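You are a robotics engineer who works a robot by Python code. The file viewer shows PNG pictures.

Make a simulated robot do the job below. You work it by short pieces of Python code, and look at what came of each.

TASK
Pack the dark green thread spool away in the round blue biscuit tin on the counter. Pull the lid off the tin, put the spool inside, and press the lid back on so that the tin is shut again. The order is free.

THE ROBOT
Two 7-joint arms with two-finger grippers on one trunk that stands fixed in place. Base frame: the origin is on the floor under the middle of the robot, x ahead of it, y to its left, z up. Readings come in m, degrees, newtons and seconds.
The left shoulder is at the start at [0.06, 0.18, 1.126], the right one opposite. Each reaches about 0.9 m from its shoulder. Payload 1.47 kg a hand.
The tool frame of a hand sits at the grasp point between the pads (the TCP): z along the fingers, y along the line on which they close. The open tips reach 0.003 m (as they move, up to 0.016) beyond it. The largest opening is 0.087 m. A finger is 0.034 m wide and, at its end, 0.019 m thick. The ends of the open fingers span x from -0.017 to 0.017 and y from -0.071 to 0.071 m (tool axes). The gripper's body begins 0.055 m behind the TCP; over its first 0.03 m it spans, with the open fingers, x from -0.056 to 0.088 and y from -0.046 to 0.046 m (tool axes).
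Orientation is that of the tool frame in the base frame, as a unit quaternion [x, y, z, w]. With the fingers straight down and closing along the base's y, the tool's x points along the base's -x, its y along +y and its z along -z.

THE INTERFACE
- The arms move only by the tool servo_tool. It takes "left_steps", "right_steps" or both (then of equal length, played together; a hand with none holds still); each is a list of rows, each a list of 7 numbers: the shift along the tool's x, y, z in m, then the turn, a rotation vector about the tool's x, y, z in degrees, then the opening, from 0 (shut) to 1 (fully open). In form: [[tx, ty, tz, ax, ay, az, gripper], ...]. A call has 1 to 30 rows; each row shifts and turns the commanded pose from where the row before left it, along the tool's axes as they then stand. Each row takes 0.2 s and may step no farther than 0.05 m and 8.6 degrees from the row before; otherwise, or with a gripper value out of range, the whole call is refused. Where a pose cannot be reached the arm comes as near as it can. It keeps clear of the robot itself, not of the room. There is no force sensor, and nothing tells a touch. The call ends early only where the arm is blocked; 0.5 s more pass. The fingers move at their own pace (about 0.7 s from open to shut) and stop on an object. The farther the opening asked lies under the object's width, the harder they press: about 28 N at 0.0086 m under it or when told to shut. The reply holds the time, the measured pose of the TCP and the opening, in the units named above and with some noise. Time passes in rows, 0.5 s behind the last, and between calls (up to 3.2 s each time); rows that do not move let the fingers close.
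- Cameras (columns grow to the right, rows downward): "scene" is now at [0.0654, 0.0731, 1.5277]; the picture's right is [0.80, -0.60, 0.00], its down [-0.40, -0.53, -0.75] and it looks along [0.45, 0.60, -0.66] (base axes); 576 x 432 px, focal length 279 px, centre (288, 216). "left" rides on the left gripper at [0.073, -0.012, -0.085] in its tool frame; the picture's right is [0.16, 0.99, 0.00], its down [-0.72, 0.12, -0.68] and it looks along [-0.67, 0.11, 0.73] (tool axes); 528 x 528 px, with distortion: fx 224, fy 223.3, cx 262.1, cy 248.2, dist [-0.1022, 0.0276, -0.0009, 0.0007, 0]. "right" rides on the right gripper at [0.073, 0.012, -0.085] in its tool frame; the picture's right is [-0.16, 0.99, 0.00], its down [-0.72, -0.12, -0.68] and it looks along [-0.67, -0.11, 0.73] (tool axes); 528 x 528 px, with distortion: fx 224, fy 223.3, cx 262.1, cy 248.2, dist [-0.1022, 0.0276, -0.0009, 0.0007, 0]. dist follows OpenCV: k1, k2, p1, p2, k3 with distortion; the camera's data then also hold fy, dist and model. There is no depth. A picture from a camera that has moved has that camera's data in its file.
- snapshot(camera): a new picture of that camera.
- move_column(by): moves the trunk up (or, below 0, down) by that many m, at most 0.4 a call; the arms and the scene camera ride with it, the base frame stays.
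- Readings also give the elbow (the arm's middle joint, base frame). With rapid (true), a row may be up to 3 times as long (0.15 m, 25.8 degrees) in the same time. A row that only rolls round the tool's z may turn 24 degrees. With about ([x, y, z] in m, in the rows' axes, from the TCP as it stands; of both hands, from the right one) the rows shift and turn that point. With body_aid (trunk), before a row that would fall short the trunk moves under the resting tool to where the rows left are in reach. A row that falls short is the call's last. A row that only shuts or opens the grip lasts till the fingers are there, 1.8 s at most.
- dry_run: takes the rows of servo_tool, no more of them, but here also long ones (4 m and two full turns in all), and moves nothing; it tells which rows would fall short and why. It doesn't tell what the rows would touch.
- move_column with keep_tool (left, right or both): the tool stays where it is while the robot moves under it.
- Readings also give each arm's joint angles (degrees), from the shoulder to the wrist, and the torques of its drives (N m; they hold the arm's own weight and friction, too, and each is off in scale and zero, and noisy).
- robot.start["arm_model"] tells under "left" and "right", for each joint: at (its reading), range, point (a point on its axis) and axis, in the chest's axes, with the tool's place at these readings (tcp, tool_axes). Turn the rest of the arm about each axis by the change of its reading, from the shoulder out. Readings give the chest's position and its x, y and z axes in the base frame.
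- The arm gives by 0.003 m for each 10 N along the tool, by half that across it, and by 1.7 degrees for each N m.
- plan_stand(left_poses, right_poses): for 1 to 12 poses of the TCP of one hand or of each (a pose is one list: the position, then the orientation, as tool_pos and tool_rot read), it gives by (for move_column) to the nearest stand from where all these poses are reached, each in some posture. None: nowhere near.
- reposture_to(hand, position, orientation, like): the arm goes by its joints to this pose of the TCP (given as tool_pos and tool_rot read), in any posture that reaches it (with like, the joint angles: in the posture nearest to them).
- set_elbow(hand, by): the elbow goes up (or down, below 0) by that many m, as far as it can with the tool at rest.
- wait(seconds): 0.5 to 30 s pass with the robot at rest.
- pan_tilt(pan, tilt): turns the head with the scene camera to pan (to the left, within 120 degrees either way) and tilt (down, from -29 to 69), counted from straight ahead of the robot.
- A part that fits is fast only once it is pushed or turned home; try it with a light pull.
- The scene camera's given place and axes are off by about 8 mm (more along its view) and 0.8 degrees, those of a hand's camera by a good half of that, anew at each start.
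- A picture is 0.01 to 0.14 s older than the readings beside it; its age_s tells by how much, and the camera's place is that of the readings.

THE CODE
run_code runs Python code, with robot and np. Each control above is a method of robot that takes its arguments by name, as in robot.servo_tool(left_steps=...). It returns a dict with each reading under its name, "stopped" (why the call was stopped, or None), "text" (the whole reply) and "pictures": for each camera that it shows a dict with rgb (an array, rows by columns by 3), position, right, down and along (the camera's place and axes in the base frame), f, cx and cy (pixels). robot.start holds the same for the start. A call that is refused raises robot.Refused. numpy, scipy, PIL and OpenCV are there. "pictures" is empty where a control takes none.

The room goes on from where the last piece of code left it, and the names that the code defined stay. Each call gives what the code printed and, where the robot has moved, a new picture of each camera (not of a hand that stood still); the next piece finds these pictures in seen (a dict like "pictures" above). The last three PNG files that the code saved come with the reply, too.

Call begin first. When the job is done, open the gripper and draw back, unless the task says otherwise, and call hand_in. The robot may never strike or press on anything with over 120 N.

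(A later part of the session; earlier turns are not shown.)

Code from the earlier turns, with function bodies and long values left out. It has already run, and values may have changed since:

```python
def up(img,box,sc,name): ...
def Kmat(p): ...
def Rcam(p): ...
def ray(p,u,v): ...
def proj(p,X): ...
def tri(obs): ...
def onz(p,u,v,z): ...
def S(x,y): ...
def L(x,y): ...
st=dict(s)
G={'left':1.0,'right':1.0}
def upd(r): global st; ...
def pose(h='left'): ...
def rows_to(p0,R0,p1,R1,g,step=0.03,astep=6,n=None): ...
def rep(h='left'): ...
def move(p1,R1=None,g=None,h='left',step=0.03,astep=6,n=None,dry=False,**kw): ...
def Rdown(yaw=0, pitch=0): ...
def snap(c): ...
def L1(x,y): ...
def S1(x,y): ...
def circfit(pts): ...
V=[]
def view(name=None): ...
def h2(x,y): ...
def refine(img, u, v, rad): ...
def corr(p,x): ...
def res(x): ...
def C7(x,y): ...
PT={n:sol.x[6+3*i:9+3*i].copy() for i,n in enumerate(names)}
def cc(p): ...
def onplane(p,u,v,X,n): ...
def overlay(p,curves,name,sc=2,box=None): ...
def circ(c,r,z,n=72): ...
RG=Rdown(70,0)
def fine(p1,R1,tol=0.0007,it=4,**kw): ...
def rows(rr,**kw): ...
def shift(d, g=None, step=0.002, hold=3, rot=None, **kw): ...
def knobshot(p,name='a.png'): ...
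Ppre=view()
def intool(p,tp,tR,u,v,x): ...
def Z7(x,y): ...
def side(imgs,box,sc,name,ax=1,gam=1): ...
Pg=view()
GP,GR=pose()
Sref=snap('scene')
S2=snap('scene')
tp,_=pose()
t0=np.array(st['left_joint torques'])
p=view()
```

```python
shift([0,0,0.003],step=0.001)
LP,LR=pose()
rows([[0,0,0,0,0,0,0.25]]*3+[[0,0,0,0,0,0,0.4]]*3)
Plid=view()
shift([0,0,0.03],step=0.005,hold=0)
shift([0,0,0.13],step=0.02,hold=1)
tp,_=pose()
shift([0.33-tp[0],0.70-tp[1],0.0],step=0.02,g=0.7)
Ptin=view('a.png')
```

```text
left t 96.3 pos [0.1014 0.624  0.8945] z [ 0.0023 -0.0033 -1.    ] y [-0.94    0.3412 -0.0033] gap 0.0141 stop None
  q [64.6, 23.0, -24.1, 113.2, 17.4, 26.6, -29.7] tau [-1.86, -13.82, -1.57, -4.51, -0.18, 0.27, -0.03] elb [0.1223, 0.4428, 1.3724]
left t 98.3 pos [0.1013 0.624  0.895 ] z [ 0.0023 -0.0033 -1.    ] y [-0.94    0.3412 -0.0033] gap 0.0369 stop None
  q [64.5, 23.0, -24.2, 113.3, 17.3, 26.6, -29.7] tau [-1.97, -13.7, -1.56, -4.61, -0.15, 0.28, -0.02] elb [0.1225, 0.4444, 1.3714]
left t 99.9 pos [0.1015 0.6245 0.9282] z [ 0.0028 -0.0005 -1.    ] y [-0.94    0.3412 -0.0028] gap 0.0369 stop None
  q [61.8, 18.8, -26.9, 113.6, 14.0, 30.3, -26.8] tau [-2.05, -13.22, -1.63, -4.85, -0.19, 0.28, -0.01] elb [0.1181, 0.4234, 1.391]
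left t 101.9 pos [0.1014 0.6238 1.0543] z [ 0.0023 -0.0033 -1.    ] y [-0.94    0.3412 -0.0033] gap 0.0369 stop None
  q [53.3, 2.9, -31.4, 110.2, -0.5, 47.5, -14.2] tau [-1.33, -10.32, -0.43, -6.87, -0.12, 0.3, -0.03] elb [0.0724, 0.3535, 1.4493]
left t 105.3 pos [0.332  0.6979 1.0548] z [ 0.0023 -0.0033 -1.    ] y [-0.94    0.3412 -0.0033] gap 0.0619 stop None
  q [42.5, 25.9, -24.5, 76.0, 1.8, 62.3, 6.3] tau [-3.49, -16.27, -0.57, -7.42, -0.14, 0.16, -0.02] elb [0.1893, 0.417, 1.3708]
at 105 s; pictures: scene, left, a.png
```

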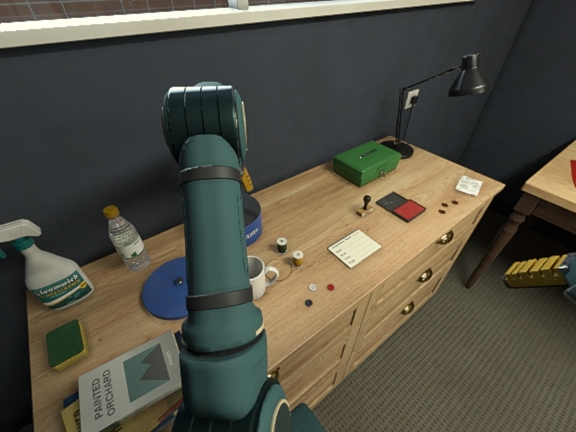

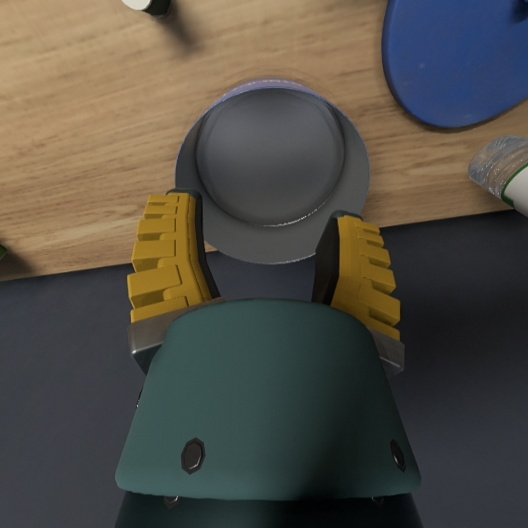

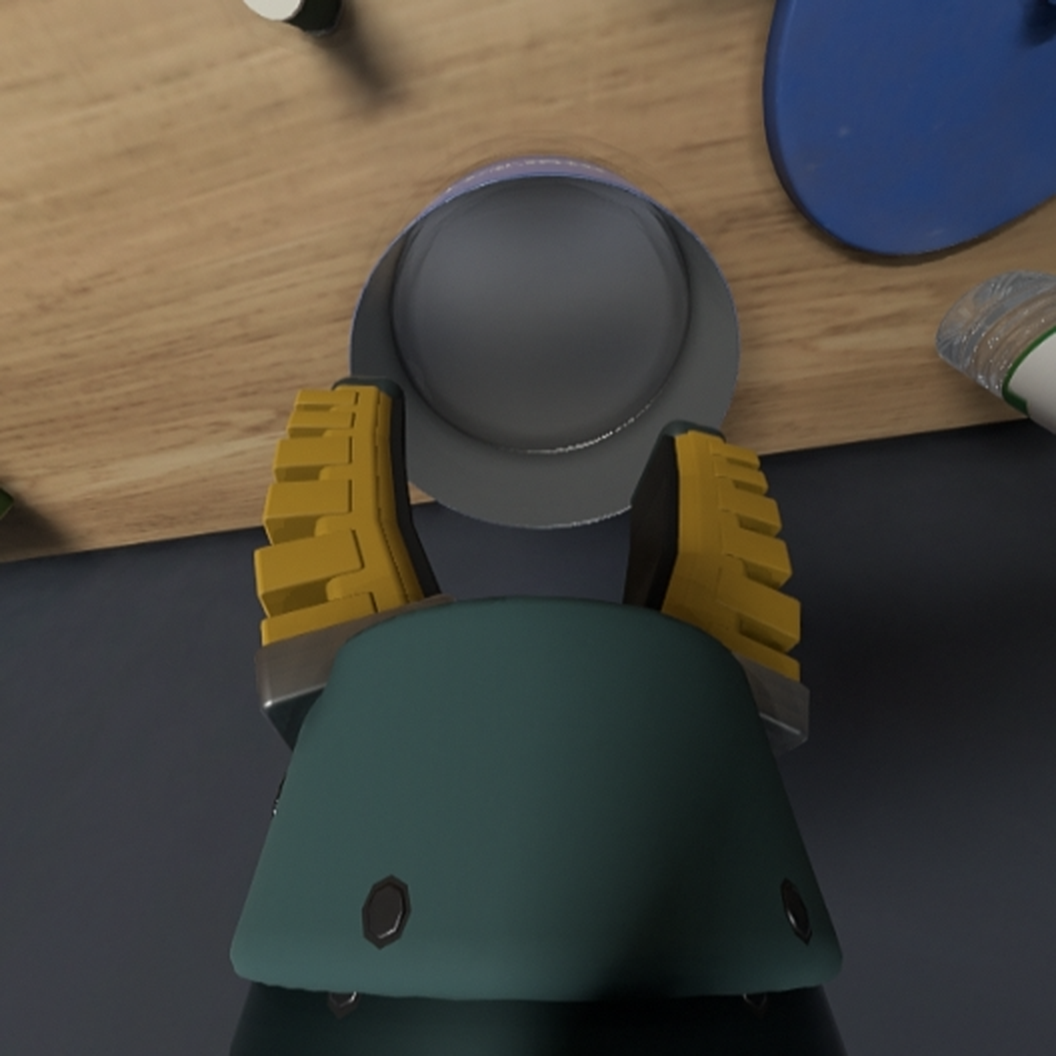

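```python
SP=PT['green'].copy()
tp,tR=pose()
RS=Rdown(95,0)
rv=np.degrees((tR.inv()*RS).as_rotvec())
d=np.array([SP[0],SP[1],1.03])-tp
rows(rows_to(tp,tR,tp+d,RS,0.62,step=0.015)+[[0,0,0,0,0,0,0.62]]*2)
Psp=view()
tp,_=pose()
shift([SP[0]-tp[0],SP[1]-tp[1],0.95-tp[2]],step=0.006)
p=view()
overlay(cc(p),[(circ(SP,0.016,0.906,24),(255,0,0)),(circ(SP,0.016,0.863,24),(0,255,0))],'a.png',5,(160,60,380,300))
```

```text
left t 108.1 pos [0.402  0.5629 1.0283] z [-0.0002  0.0057 -1.    ] y [-0.9963 -0.0862 -0.0002] gap 0.0556 stop None
  q [21.7, 20.7, -28.1, 97.0, -5.4, 49.6, 51.0] tau [-3.86, -12.96, 0.91, -7.24, -0.13, 0.29, -0.05] elb [0.1993, 0.3635, 1.4128]
left t 111.6 pos [0.4027 0.5625 0.9519] z [-0.0002  0.0057 -1.    ] y [-0.9963 -0.0862 -0.0002] gap 0.0556 stop None
  q [26.1, 28.4, -26.4, 98.8, -1.8, 39.9, 48.1] tau [-4.4, -14.4, -0.04, -6.12, -0.16, 0.21, 0.0] elb [0.2352, 0.3826, 1.3766]
at 112 s; pictures: scene, left, a.png
```

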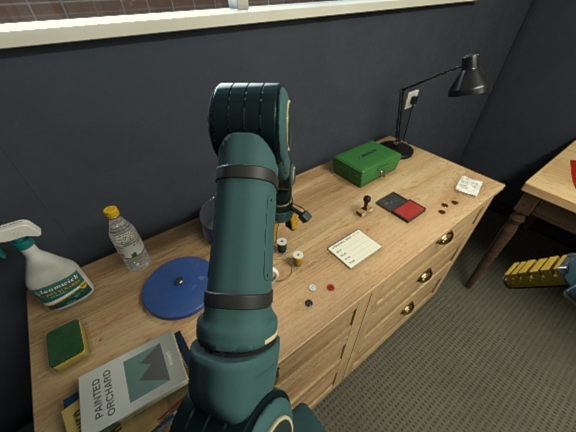

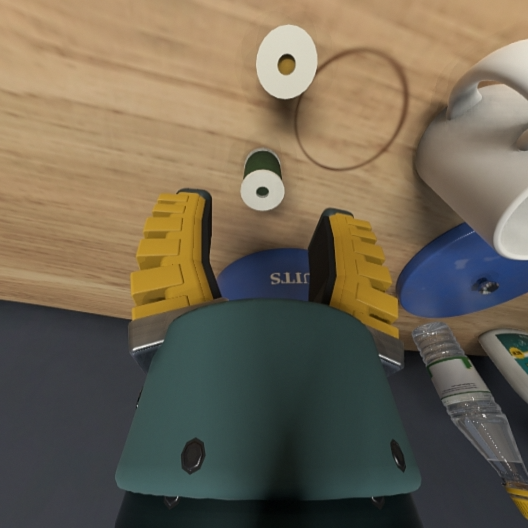

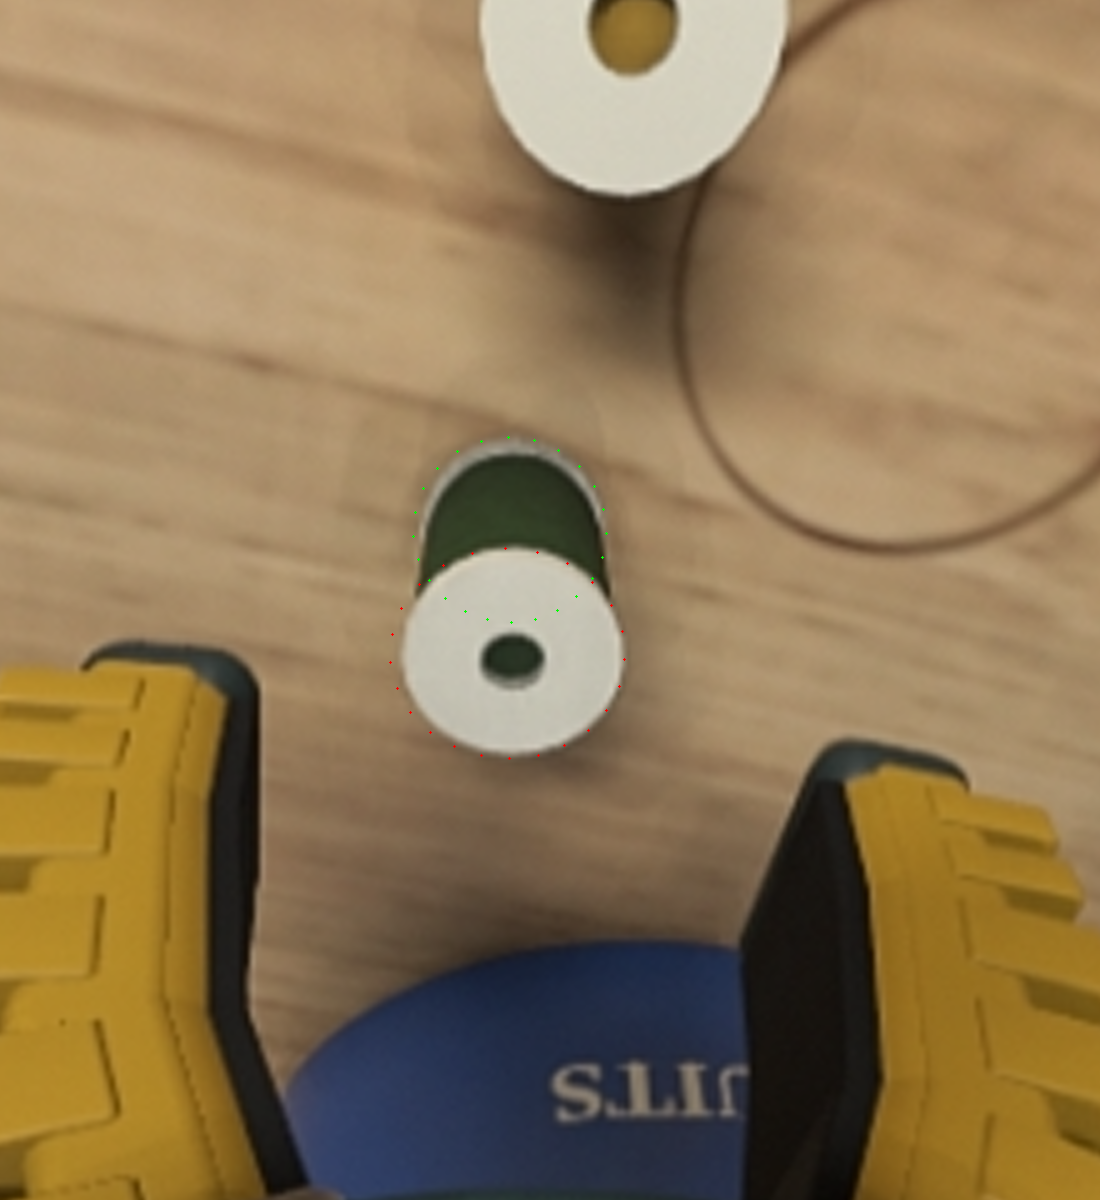

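```python
tp,_=pose()
shift([SP[0]-0.0005-tp[0],SP[1]-tp[1],0.893-tp[2]],step=0.003)
p0=view()
rows([[0,0,0,0,0,0,0.4]]*2+[[0,0,0,0,0,0,0.3]]*2+[[0,0,0,0,0,0,0.21]]*4)
Psg=view(); SGP,SGR=pose()
side([p0,Psg],(150,140,390,320),4,'a.png',ax=0,gam=.7)
```

```text
left t 116.3 pos [0.4029 0.5599 0.8931] z [-0.0002  0.0057 -1.    ] y [-0.9963 -0.0862 -0.0002] gap 0.0556 stop None
  q [29.3, 34.8, -24.5, 98.8, 0.6, 33.4, 46.5] tau [-4.5, -15.24, -0.27, -5.59, -0.19, 0.21, -0.01] elb [0.2587, 0.3987, 1.3462]
left t 119.1 pos [0.4028 0.5606 0.895 ] z [ 0.001  0.01  -1.   ] y [-0.9963 -0.0862 -0.0018] gap 0.0242 stop None
  q [29.2, 34.7, -24.6, 98.9, 0.6, 33.4, 46.6] tau [-4.4, -13.98, -0.18, -4.95, -0.14, 0.21, -0.01] elb [0.2589, 0.3969, 1.3429]
at 119 s; pictures: scene, left, a.png
```

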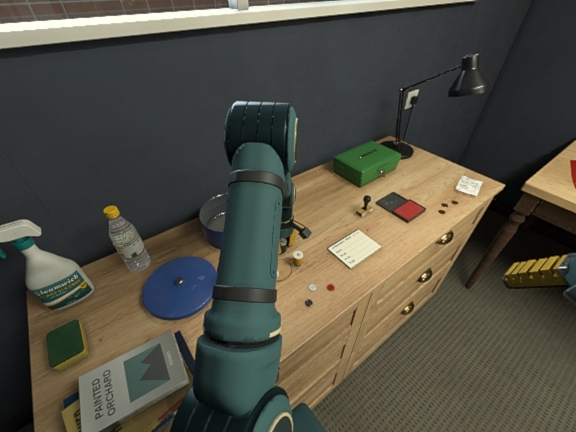

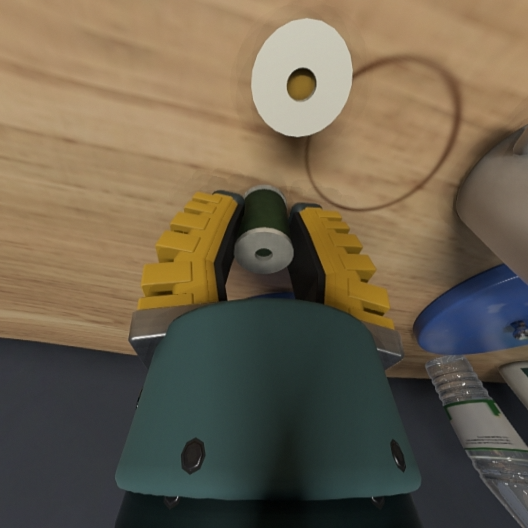

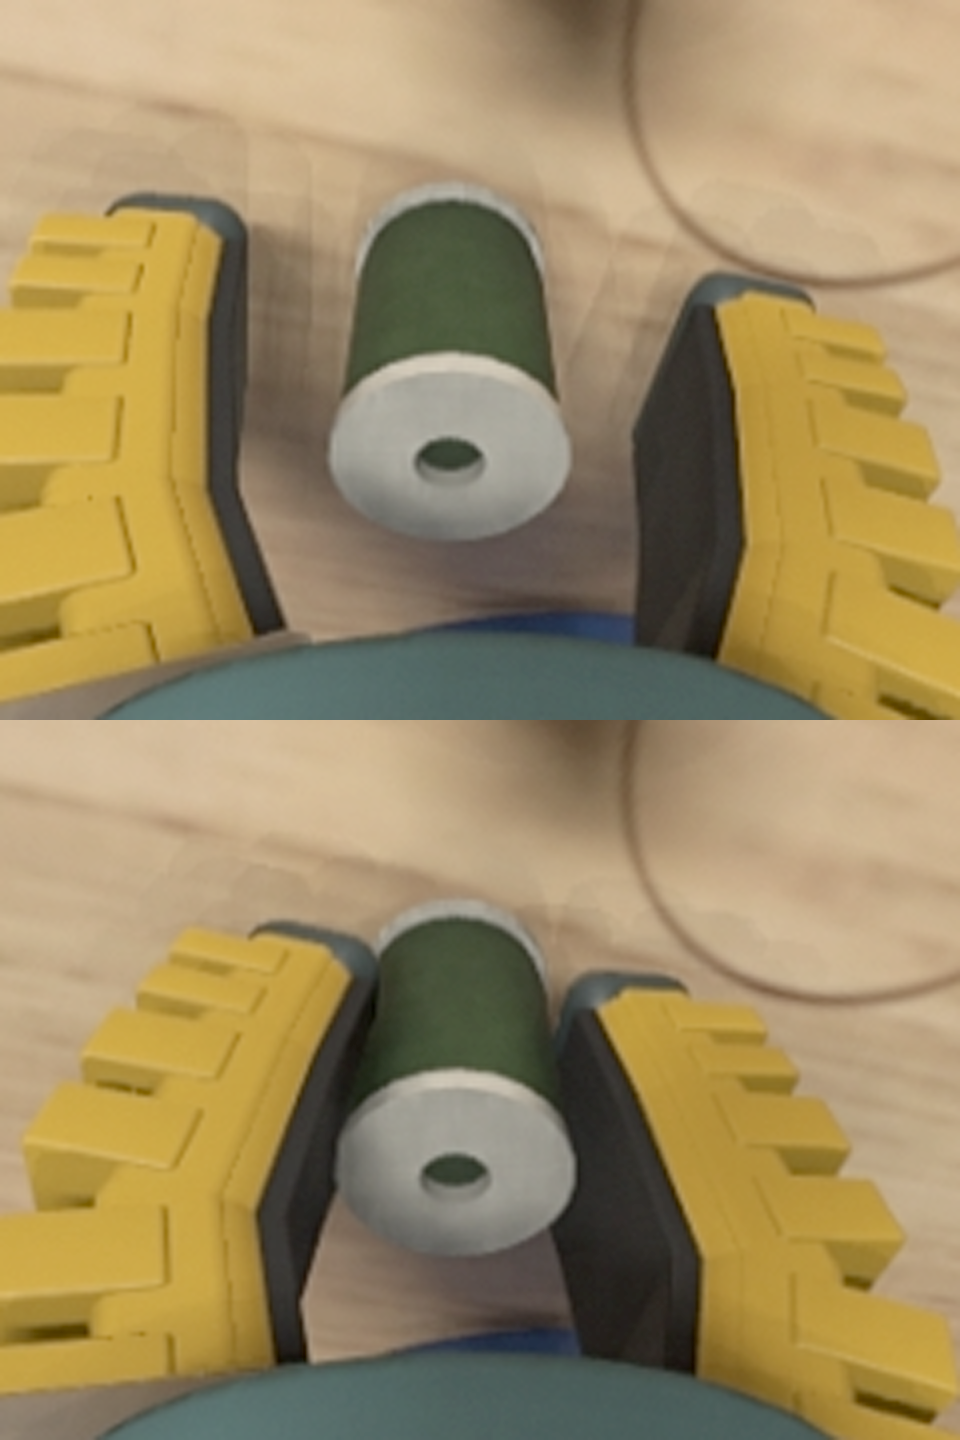

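```python
shift([0,0,0.02],step=0.002)
p1=view()
shift([0,0,0.105],step=0.008)
p2=view()
side([p1,p2],(150,140,390,320),4,'a.png',ax=0,gam=.7)
```

```text
left t 121.8 pos [0.4009 0.5608 0.9116] z [ 0.0012  0.0043 -1.    ] y [-0.9963 -0.0862 -0.0016] gap 0.0236 stop None
  q [28.1, 32.7, -25.3, 99.1, 0.0, 35.3, 46.9] tau [-4.45, -14.74, -0.18, -5.91, -0.17, 0.21, -0.01] elb [0.2499, 0.3925, 1.3539]
left t 125.4 pos [0.4022 0.5602 1.0185] z [ 0.0012  0.0043 -1.    ] y [-0.9963 -0.0862 -0.0016] gap 0.0236 stop None
  q [21.3, 21.7, -28.9, 97.7, -4.5, 48.0, 50.4] tau [-4.1, -13.05, 0.48, -6.59, -0.17, 0.22, -0.02] elb [0.2068, 0.3672, 1.4031]
at 125 s; pictures: scene, left, a.png
```

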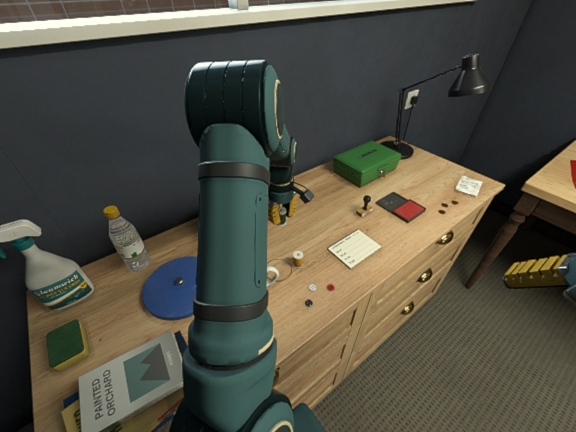

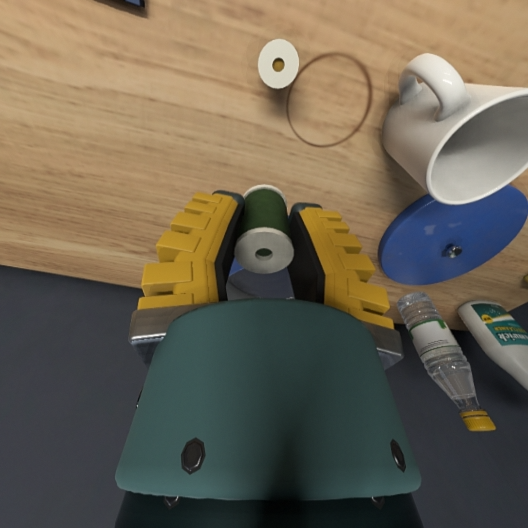

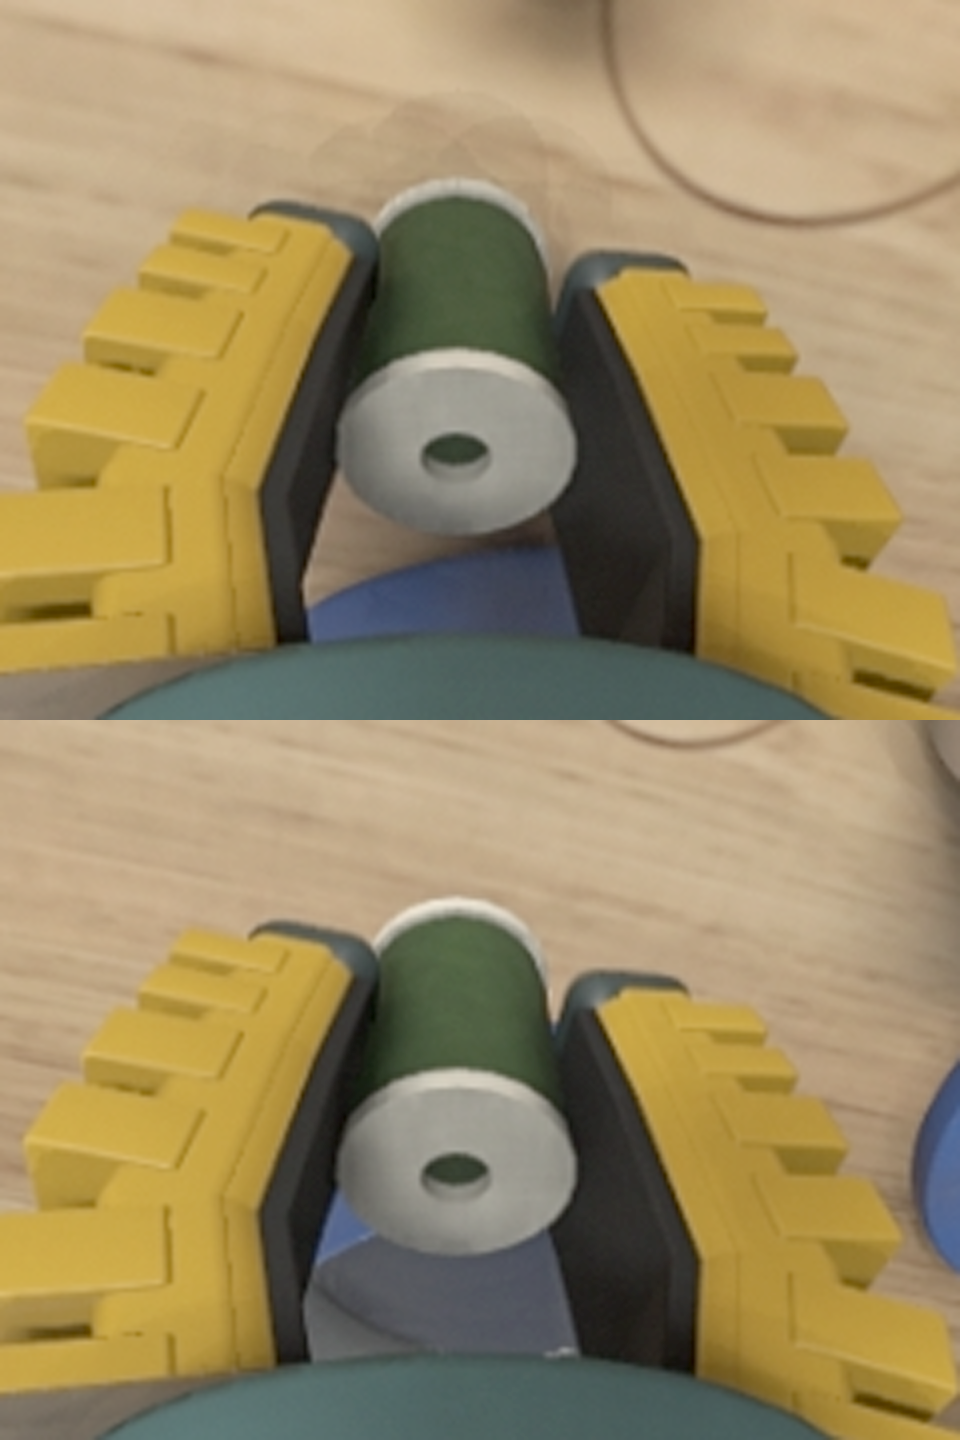

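```python
tp,tR=pose(); g=G['left']
T=np.array([0.333,0.751,1.02])
rows(rows_to(tp,tR,T,RG,g,step=0.01)+[[0,0,0,0,0,0,g]]*2)
pa=view()
tp,_=pose()
shift([T[0]-tp[0],T[1]-tp[1],0.925-tp[2]],step=0.005)
p=view()
TC=np.array([0.3295,0.7405])
overlay(cc(pa),[(circ(TC,0.0965,0.947),(255,0,0)),(circ(TC,0.09,0.865),(0,255,0))],'a.png',3,(80,0,450,320))
```

```text
left t 130.1 pos [0.3324 0.7517 1.0186] z [ 0.0007 -0.0044 -1.    ] y [-0.94    0.3412 -0.0021] gap 0.0236 stop None
  q [50.7, 35.9, -20.7, 61.8, 4.3, 65.8, 3.1] tau [-3.95, -18.57, -1.16, -7.7, -0.24, 0.16, 0.03] elb [0.2008, 0.4612, 1.3142]
left t 134.6 pos [0.3342 0.7511 0.9262] z [ 0.0007 -0.0044 -1.    ] y [-0.94    0.3412 -0.0021] gap 0.0236 stop None
  q [52.9, 43.2, -19.5, 63.9, 6.1, 56.3, 2.2] tau [-3.91, -19.27, -1.13, -7.52, -0.19, 0.28, 0.0] elb [0.2145, 0.4729, 1.2761]
at 135 s; pictures: scene, left, a.png
```

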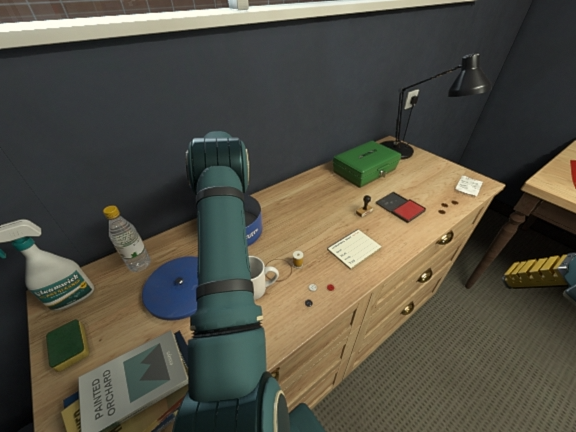

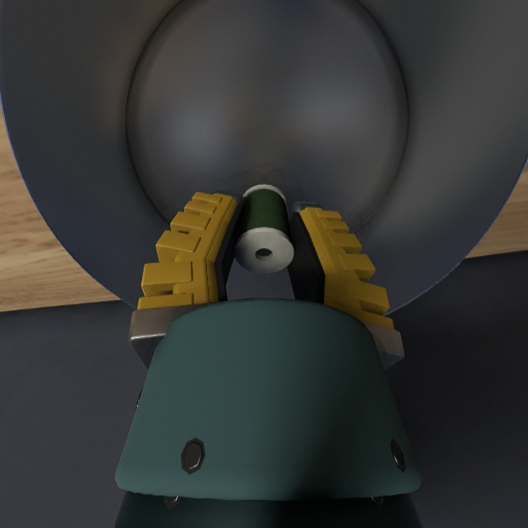

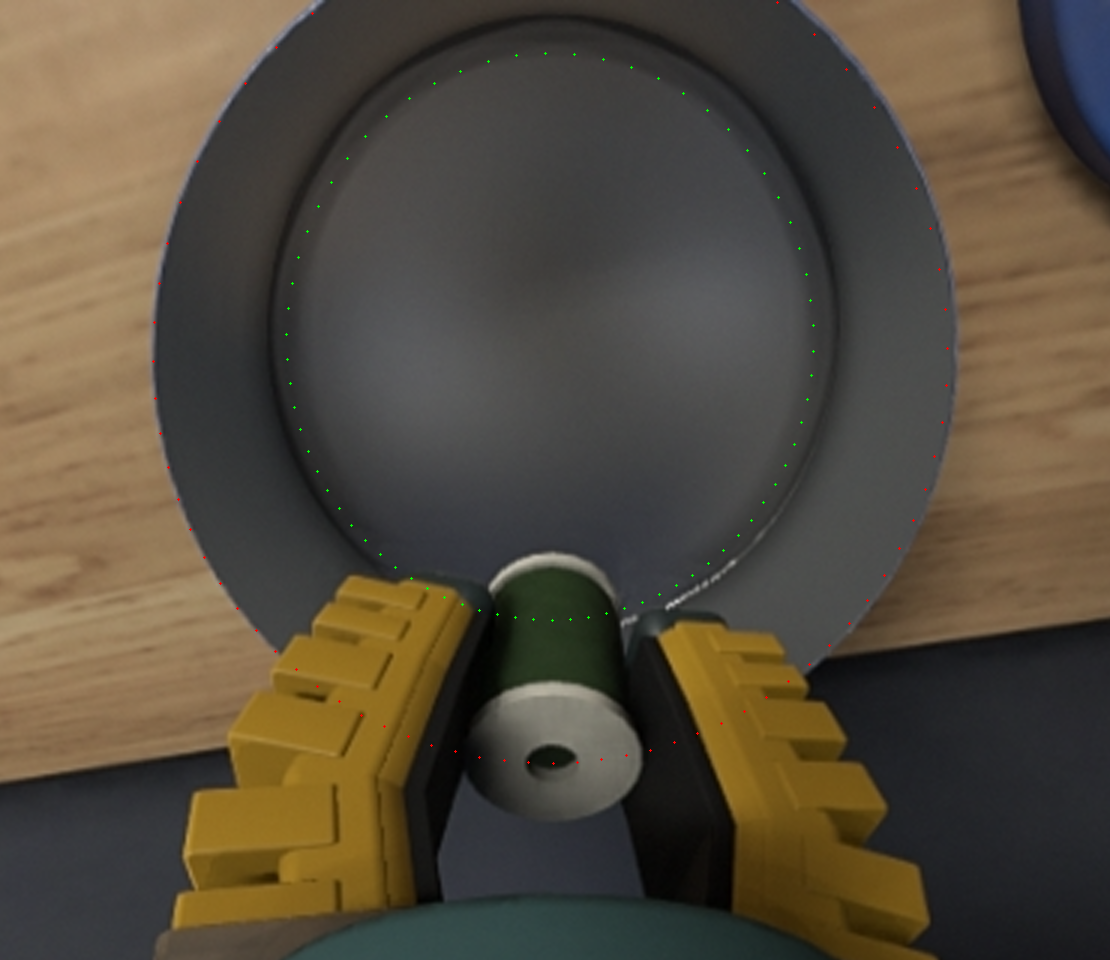

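```python
shift([0,0,0.904-pose()[0][2]],step=0.002)
t0=np.array(st['left_joint torques'])
for i in range(7):
    shift([0,0,-0.002],step=0.001)
    t=np.array(st['left_joint torques'])
    if t[1]-t0[1]>0.7 and t[3]-t0[3]>0.35: break
p=view()
side([p2,p],(150,140,390,320),4,'a.png',ax=0,gam=.7)
```

```text
left t 137.7 pos [0.3337 0.751  0.9052] z [ 0.0007 -0.0044 -1.    ] y [-0.94    0.3412 -0.0021] gap 0.0236 stop None
  q [53.5, 45.3, -19.2, 63.6, 6.5, 54.5, 2.0] tau [-3.91, -19.23, -1.16, -7.29, -0.16, 0.25, -0.01] elb [0.2157, 0.4775, 1.2645]
left t 138.8 pos [0.3334 0.7513 0.9036] z [ 0.0007 -0.0044 -1.    ] y [-0.94    0.3412 -0.0021] gap 0.0236 stop None
  q [53.5, 45.4, -19.2, 63.6, 6.5, 54.4, 2.0] tau [-3.87, -19.13, -1.17, -7.27, -0.17, 0.25, 0.0] elb [0.2157, 0.4775, 1.2645]
left t 139.9 pos [0.3335 0.7522 0.9006] z [ 0.0011 -0.0016 -1.    ] y [-0.94    0.3412 -0.0016] gap 0.0236 stop None
  q [53.6, 45.7, -19.1, 63.5, 6.6, 54.3, 1.9] tau [-3.86, -19.39, -1.15, -7.26, -0.15, 0.24, 0.01] elb [0.2212, 0.4802, 1.2587]
left t 141.0 pos [0.3344 0.7521 0.8986] z [ 0.0011 -0.0016 -1.    ] y [-0.94    0.3412 -0.0016] gap 0.0236 stop None
  q [53.7, 45.9, -19.1, 63.5, 6.6, 54.1, 1.9] tau [-3.91, -19.38, -1.15, -7.23, -0.17, 0.27, -0.02] elb [0.2205, 0.4833, 1.2593]
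left t 142.1 pos [0.3346 0.7508 0.8979] z [ 0.0011 -0.0016 -1.    ] y [-0.94    0.3412 -0.0016] gap 0.0241 stop None
  q [53.7, 45.9, -19.1, 63.5, 6.6, 53.9, 1.9] tau [-3.78, -18.4, -0.95, -6.65, -0.16, 0.29, 0.0] elb [0.2205, 0.4833, 1.2593]
at 142 s; pictures: scene, left, a.png
```

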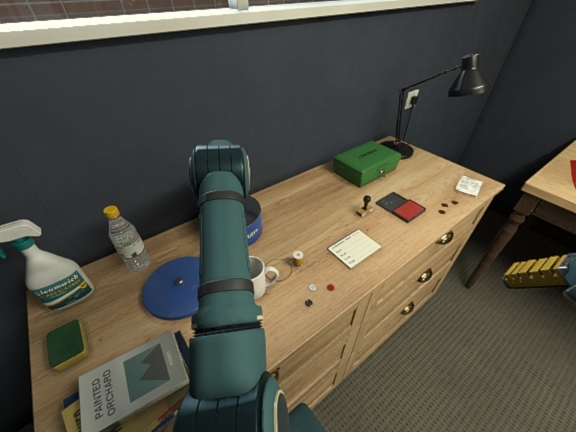

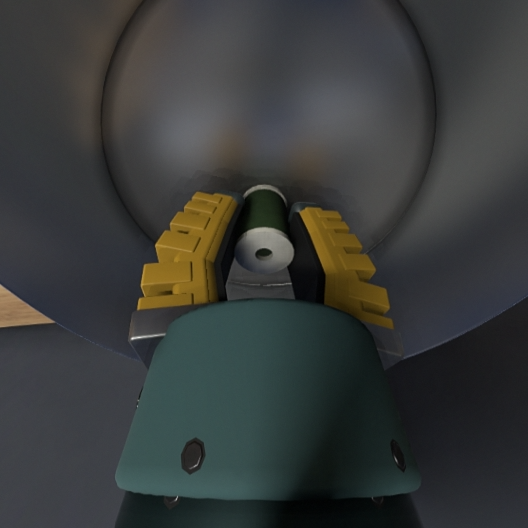

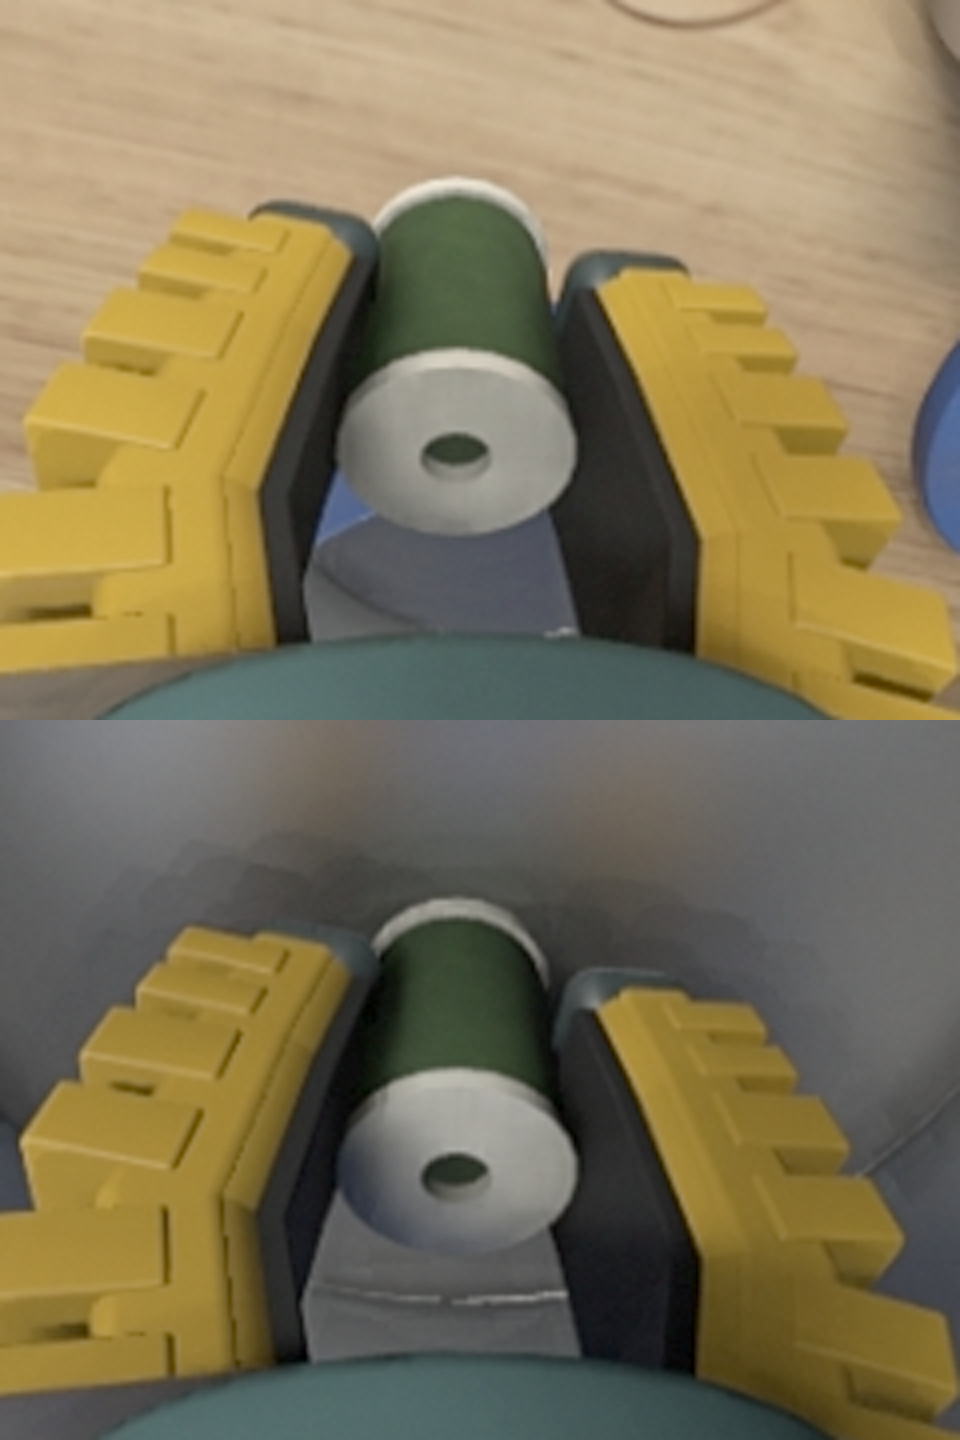

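```python
rows([[0,0,0,0,0,0,0.32]]*3+[[0,0,0,0,0,0,0.42]]*2+[[0,0,0,0,0,0,0.56]]*3)
shift([0,0,0.04],step=0.004,hold=0)
shift([0,0,0.06],step=0.008,hold=1)
tp,_=pose()
shift([0.329-tp[0],0.7405-tp[1],1.005-tp[2]],step=0.003,g=0.45)
Prim1=view('a.png')
shift([-0.012,-0.035,0.02],step=0.004)
Prim2=view('b.png')
```

```text
left t 145.1 pos [0.3343 0.7512 0.8973] z [ 0.0011 -0.0016 -1.    ] y [-0.94    0.3412 -0.0016] gap 0.0503 stop None
  q [53.7, 46.0, -19.1, 63.5, 6.6, 53.8, 1.9] tau [-3.77, -19.12, -1.09, -7.31, -0.16, 0.23, 0.0] elb [0.2203, 0.4822, 1.2563]
left t 147.6 pos [0.3332 0.7506 0.9368] z [ 0.0011 -0.0016 -1.    ] y [-0.94    0.3412 -0.0016] gap 0.0503 stop None
  q [52.6, 42.1, -19.7, 64.2, 5.9, 57.1, 2.2] tau [-3.83, -18.83, -1.25, -7.37, -0.14, 0.13, -0.03] elb [0.2132, 0.473, 1.2819]
left t 149.6 pos [0.3331 0.7521 0.997 ] z [ 0.0011 -0.0016 -1.    ] y [-0.94    0.3412 -0.0016] gap 0.0503 stop None
  q [51.2, 37.6, -20.5, 62.5, 4.8, 63.3, 2.9] tau [-3.34, -18.75, -0.97, -7.44, -0.15, 0.16, -0.04] elb [0.2098, 0.4604, 1.3078]
left t 151.3 pos [0.329  0.74   1.0052] z [ 0.0011 -0.0016 -1.    ] y [-0.94    0.3412 -0.0016] gap 0.0411 stop None
  q [49.9, 34.7, -20.9, 67.0, 4.0, 61.8, 3.3] tau [-3.6, -17.5, -0.82, -7.91, -0.14, 0.27, -0.02] elb [0.2051, 0.4538, 1.3244]
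left t 154.2 pos [0.3167 0.7035 1.024 ] z [ 0.0011 -0.0016 -1.    ] y [-0.94    0.3412 -0.0016] gap 0.0411 stop None
  q [46.2, 27.3, -22.0, 78.2, 1.7, 58.0, 4.9] tau [-3.41, -15.84, -0.35, -7.69, -0.16, 0.29, -0.01] elb [0.1867, 0.4293, 1.366]
at 154 s; pictures: scene, left, a.png, b.png
```

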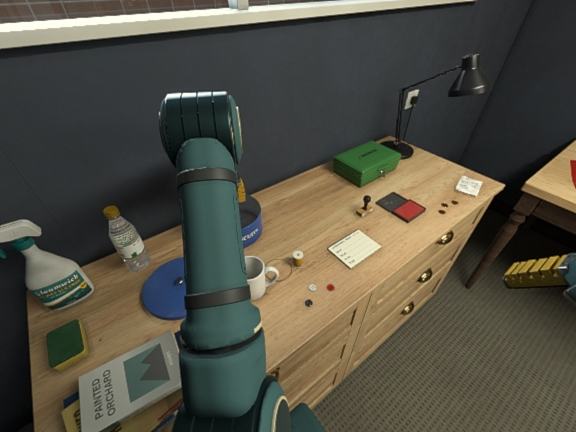

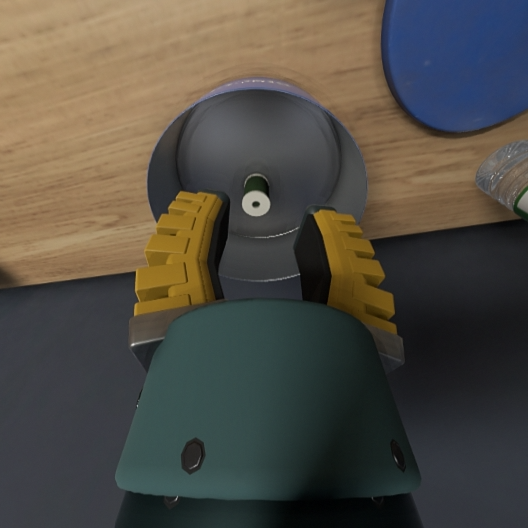

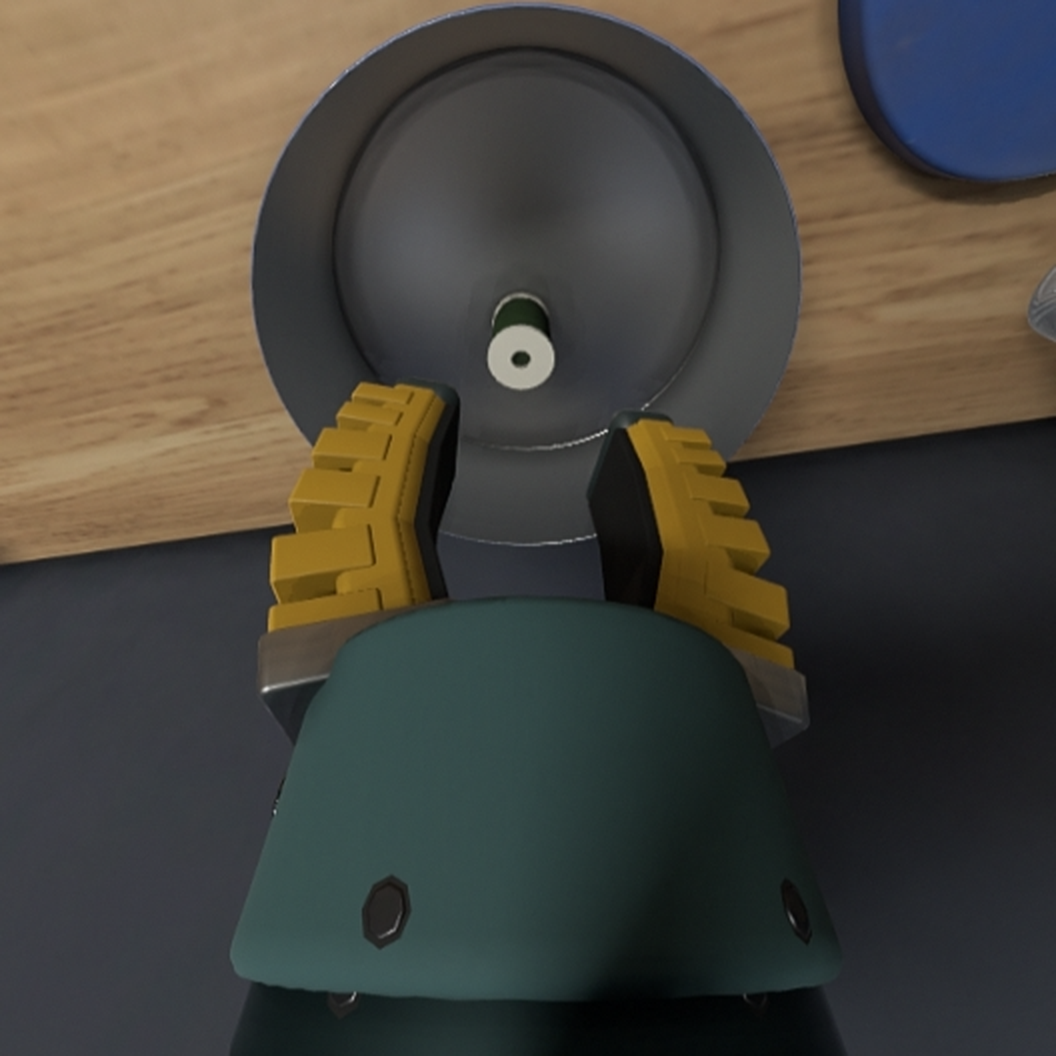

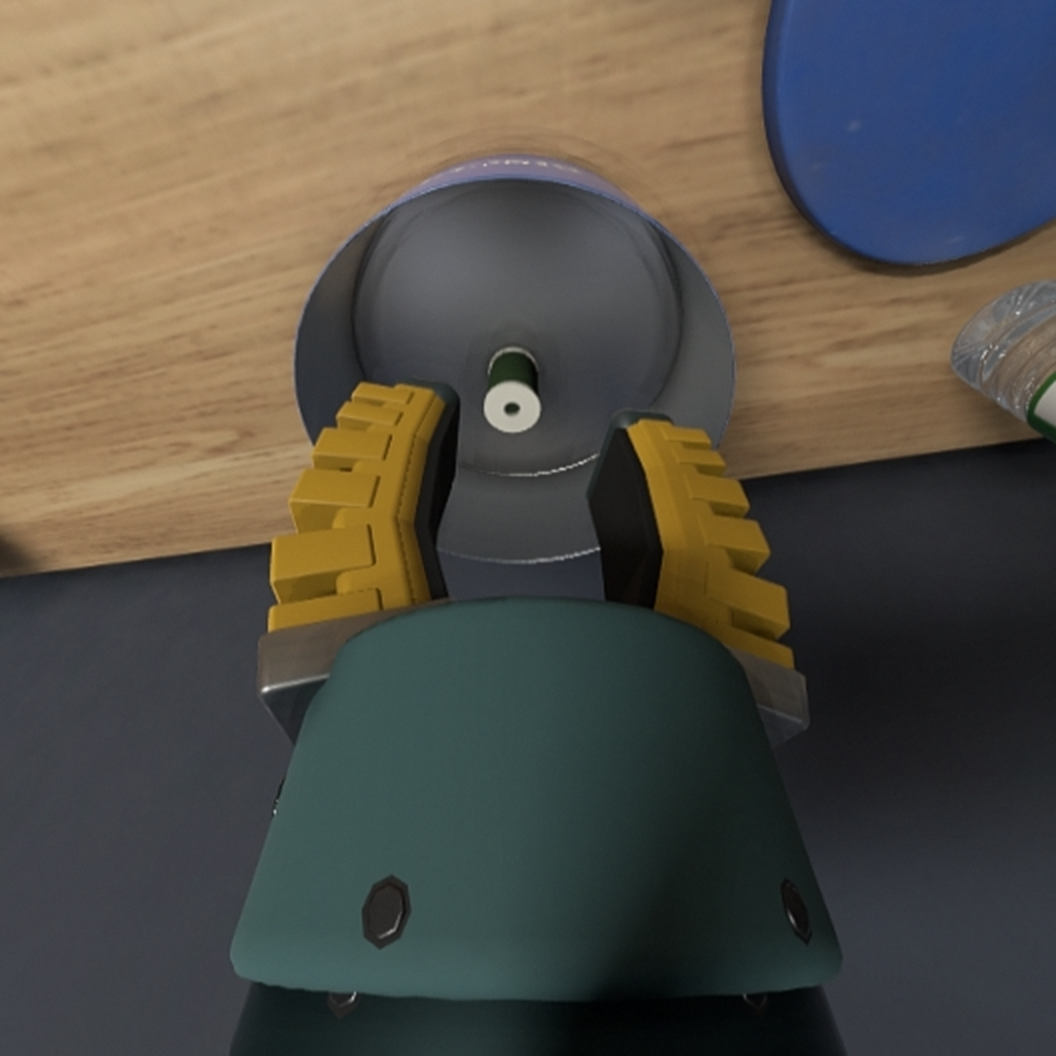

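```python
from scipy.ndimage import map_coordinates
def edgepts(p,c,r,z,w=0.006,raw=False):
    q=p if raw else cc(p); im=p['rgb'].astype(float); f=im[...,0]-im[...,2]
    out=[]
    for a in np.linspace(0,2*np.pi,120,endpoint=False):
        rr=np.linspace(r-w,r+w,49); X=np.c_[c[0]+rr*np.cos(a),c[1]+rr*np.sin(a),np.full(49,z)]
        uv=proj(q,X)
        if uv.min()<1 or uv[:,0].max()>526 or uv[:,1].max()>295: continue
        v=map_coordinates(f,[uv[:,1],uv[:,0]],order=1); gch=map_coordinates(im[...,2],[uv[:,1],uv[:,0]],order=1)
        if not(v[-6:].mean()>25 and gch[-6:].mean()>55 and v[:6].mean()<20): continue
        i0=np.argmin(v); mid=(v[i0]+v[-6:].mean())/2
        j=i0+np.argmax(v[i0:]>mid); t=(mid-v[j-1])/(v[j]-v[j-1]); re=rr[j-1]+t*(rr[1]-rr[0])
        out.append([c[0]+re*np.cos(a),c[1]+re*np.sin(a),z])
    return np.array(out)
def fitc(p,c,r,z,w=0.006):
    E=edgepts(p,c,r,z,w)
    for i in range(4):
        c2,r2,e=circfit(E); E=E[np.abs(e)<max(0.0004,2*np.std(e))]
    c2,r2,e=circfit(E); return c2,round(r2,4),len(E),round(float(np.std(e)),5)
for nm,p_ in [('rim1',Prim1),('rim2',Prim2),('pa',pa)]:
    print(nm,fitc(p_,TC,0.0975,0.948))
print('lid in hand at grasp',fitc(Pg,TC,0.0995,0.948),GP)
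print('lid before',fitc(Ppre,TC,0.0995,0.948),fitc(V[9][0],TC,0.0995,0.948),V[9][1])
print('lid parked',fitc(Plid,LP,0.0995,0.879),LP)
tp,_=pose()
shift([LP[0]-tp[0],LP[1]-tp[1],0],step=0.015,g=0.37,hold=1)
tp,_=pose()
shift([LP[0]-tp[0],LP[1]-tp[1],0.925-tp[2]],step=0.007)
p=view(); print(fitc(p,LP,0.0995,0.879))
```

```text
rim1 (array([0.3291, 0.7384]), np.float64(0.0962), 55, 0.00011)
rim2 (array([0.3292, 0.7395]), np.float64(0.0968), 45, 0.00017)
pa (array([0.3284, 0.7401]), np.float64(0.0975), 49, 0.00011)
lid in hand at grasp (array([0.3288, 0.74  ]), np.float64(0.0985), 50, 7e-05) [0.329  0.7405 0.9638]
lid before (array([0.3281, 0.7395]), np.float64(0.0987), 51, 6e-05) (array([0.3286, 0.7401]), np.float64(0.099), 54, 5e-05) [0.328  0.7406 1.0045]
lid parked (array([0.0999, 0.6226]), np.float64(0.0969), 48, 9e-05) [0.1014 0.624  0.8945]
left t 157.8 pos [0.1    0.6234 1.0249] z [ 0.0011 -0.0016 -1.    ] y [-0.9394  0.3427 -0.0016] gap 0.0335 stop None
  q [57.7, 6.1, -28.2, 111.9, 2.0, 42.7, -16.6] tau [-1.8, -10.97, -0.39, -6.59, -0.22, 0.31, 0.02] elb [0.0825, 0.3667, 1.4368]
left t 161.5 pos [0.1043 0.6259 0.9256] z [ 0.0007 -0.0044 -1.    ] y [-0.9394  0.3427 -0.0021] gap 0.0335 stop None
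  q [63.3, 19.0, -24.7, 113.3, 12.7, 29.9, -25.4] tau [-2.02, -13.46, -1.42, -5.02, -0.17, 0.22, 0.01] elb [0.1147, 0.4242, 1.3905]
(array([0.1002, 0.6232]), np.float64(0.0982), 64, 0.0001)
at 162 s; pictures: scene, left
```

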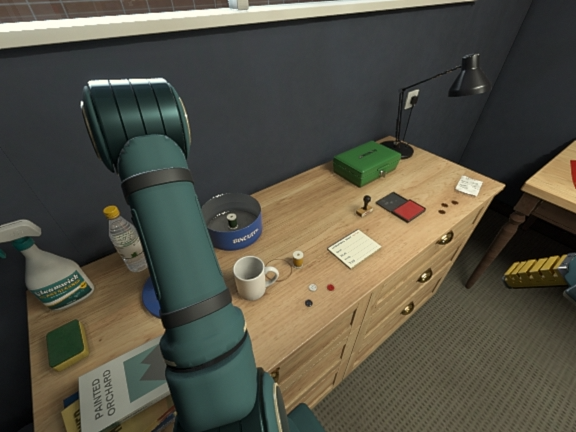

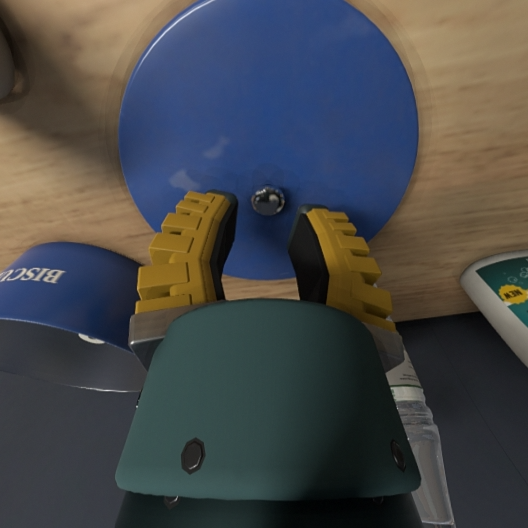

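```python
def lid_in_tool(p,tp,tR):
    # lid centre relative to the TCP, base axes, with the scale fixed by the lid's radius
    zz=tp[2]-0.0158
    return zz
tp,_=pose()
shift([0.1008-tp[0],0.6238-tp[1],0.901-tp[2]],step=0.002)
p=view(); print(fitc(p,LP,0.0995,0.879),pose()[0])
t0=np.array(st['left_joint torques'])
for i in range(6):
    shift([0,0,-0.002],step=0.001)
    t=np.array(st['left_joint torques'])
    if t[1]-t0[1]>0.6 and t[3]-t0[3]>0.25: break
p=view(); tp,tR=pose()
print(fitc(p,LP,0.0995,tp[2]-0.0158),tp)
side([Pg,p],(180,170,360,300),5,'c.png',ax=0,gam=.7)
```

```text
left t 164.8 pos [0.0996 0.6234 0.8992] z [ 0.0007 -0.0044 -1.    ] y [-0.9394  0.3427 -0.0021] gap 0.0335 stop None
  q [65.9, 22.0, -22.7, 113.6, 15.4, 26.7, -28.2] tau [-1.81, -14.24, -1.56, -4.65, -0.18, 0.26, -0.01] elb [0.1174, 0.4406, 1.3756]
(array([0.1003, 0.6224]), np.float64(0.098), 50, 7e-05) [0.0996 0.6234 0.8992]
left t 165.9 pos [0.098  0.6229 0.898 ] z [ 0.0007 -0.0044 -1.    ] y [-0.9394  0.3427 -0.0021] gap 0.0335 stop None
  q [66.2, 22.3, -22.5, 113.5, 15.6, 26.5, -28.5] tau [-1.95, -13.89, -1.62, -4.61, -0.18, 0.22, -0.01] elb [0.1163, 0.4403, 1.3769]
left t 167.0 pos [0.0988 0.6236 0.8964] z [ 0.0007 -0.0044 -1.    ] y [-0.9394  0.3427 -0.0021] gap 0.0335 stop None
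  q [66.4, 22.5, -22.3, 113.5, 15.7, 26.4, -28.6] tau [-1.85, -14.06, -1.62, -4.65, -0.18, 0.23, 0.01] elb [0.1131, 0.4434, 1.3746]
left t 168.1 pos [0.0981 0.6228 0.8947] z [-0.0005 -0.0028 -1.    ] y [-0.9394  0.3427 -0.0005] gap 0.0339 stop None
  q [66.5, 22.7, -22.2, 113.5, 15.9, 26.1, -28.8] tau [-1.83, -13.46, -1.55, -4.04, -0.16, 0.31, 0.01] elb [0.1167, 0.4432, 1.372]
(array([0.0998, 0.6226]), np.float64(0.0967), 45, 8e-05) [0.0981 0.6228 0.8947]
at 168 s; pictures: scene, left, c.png
```

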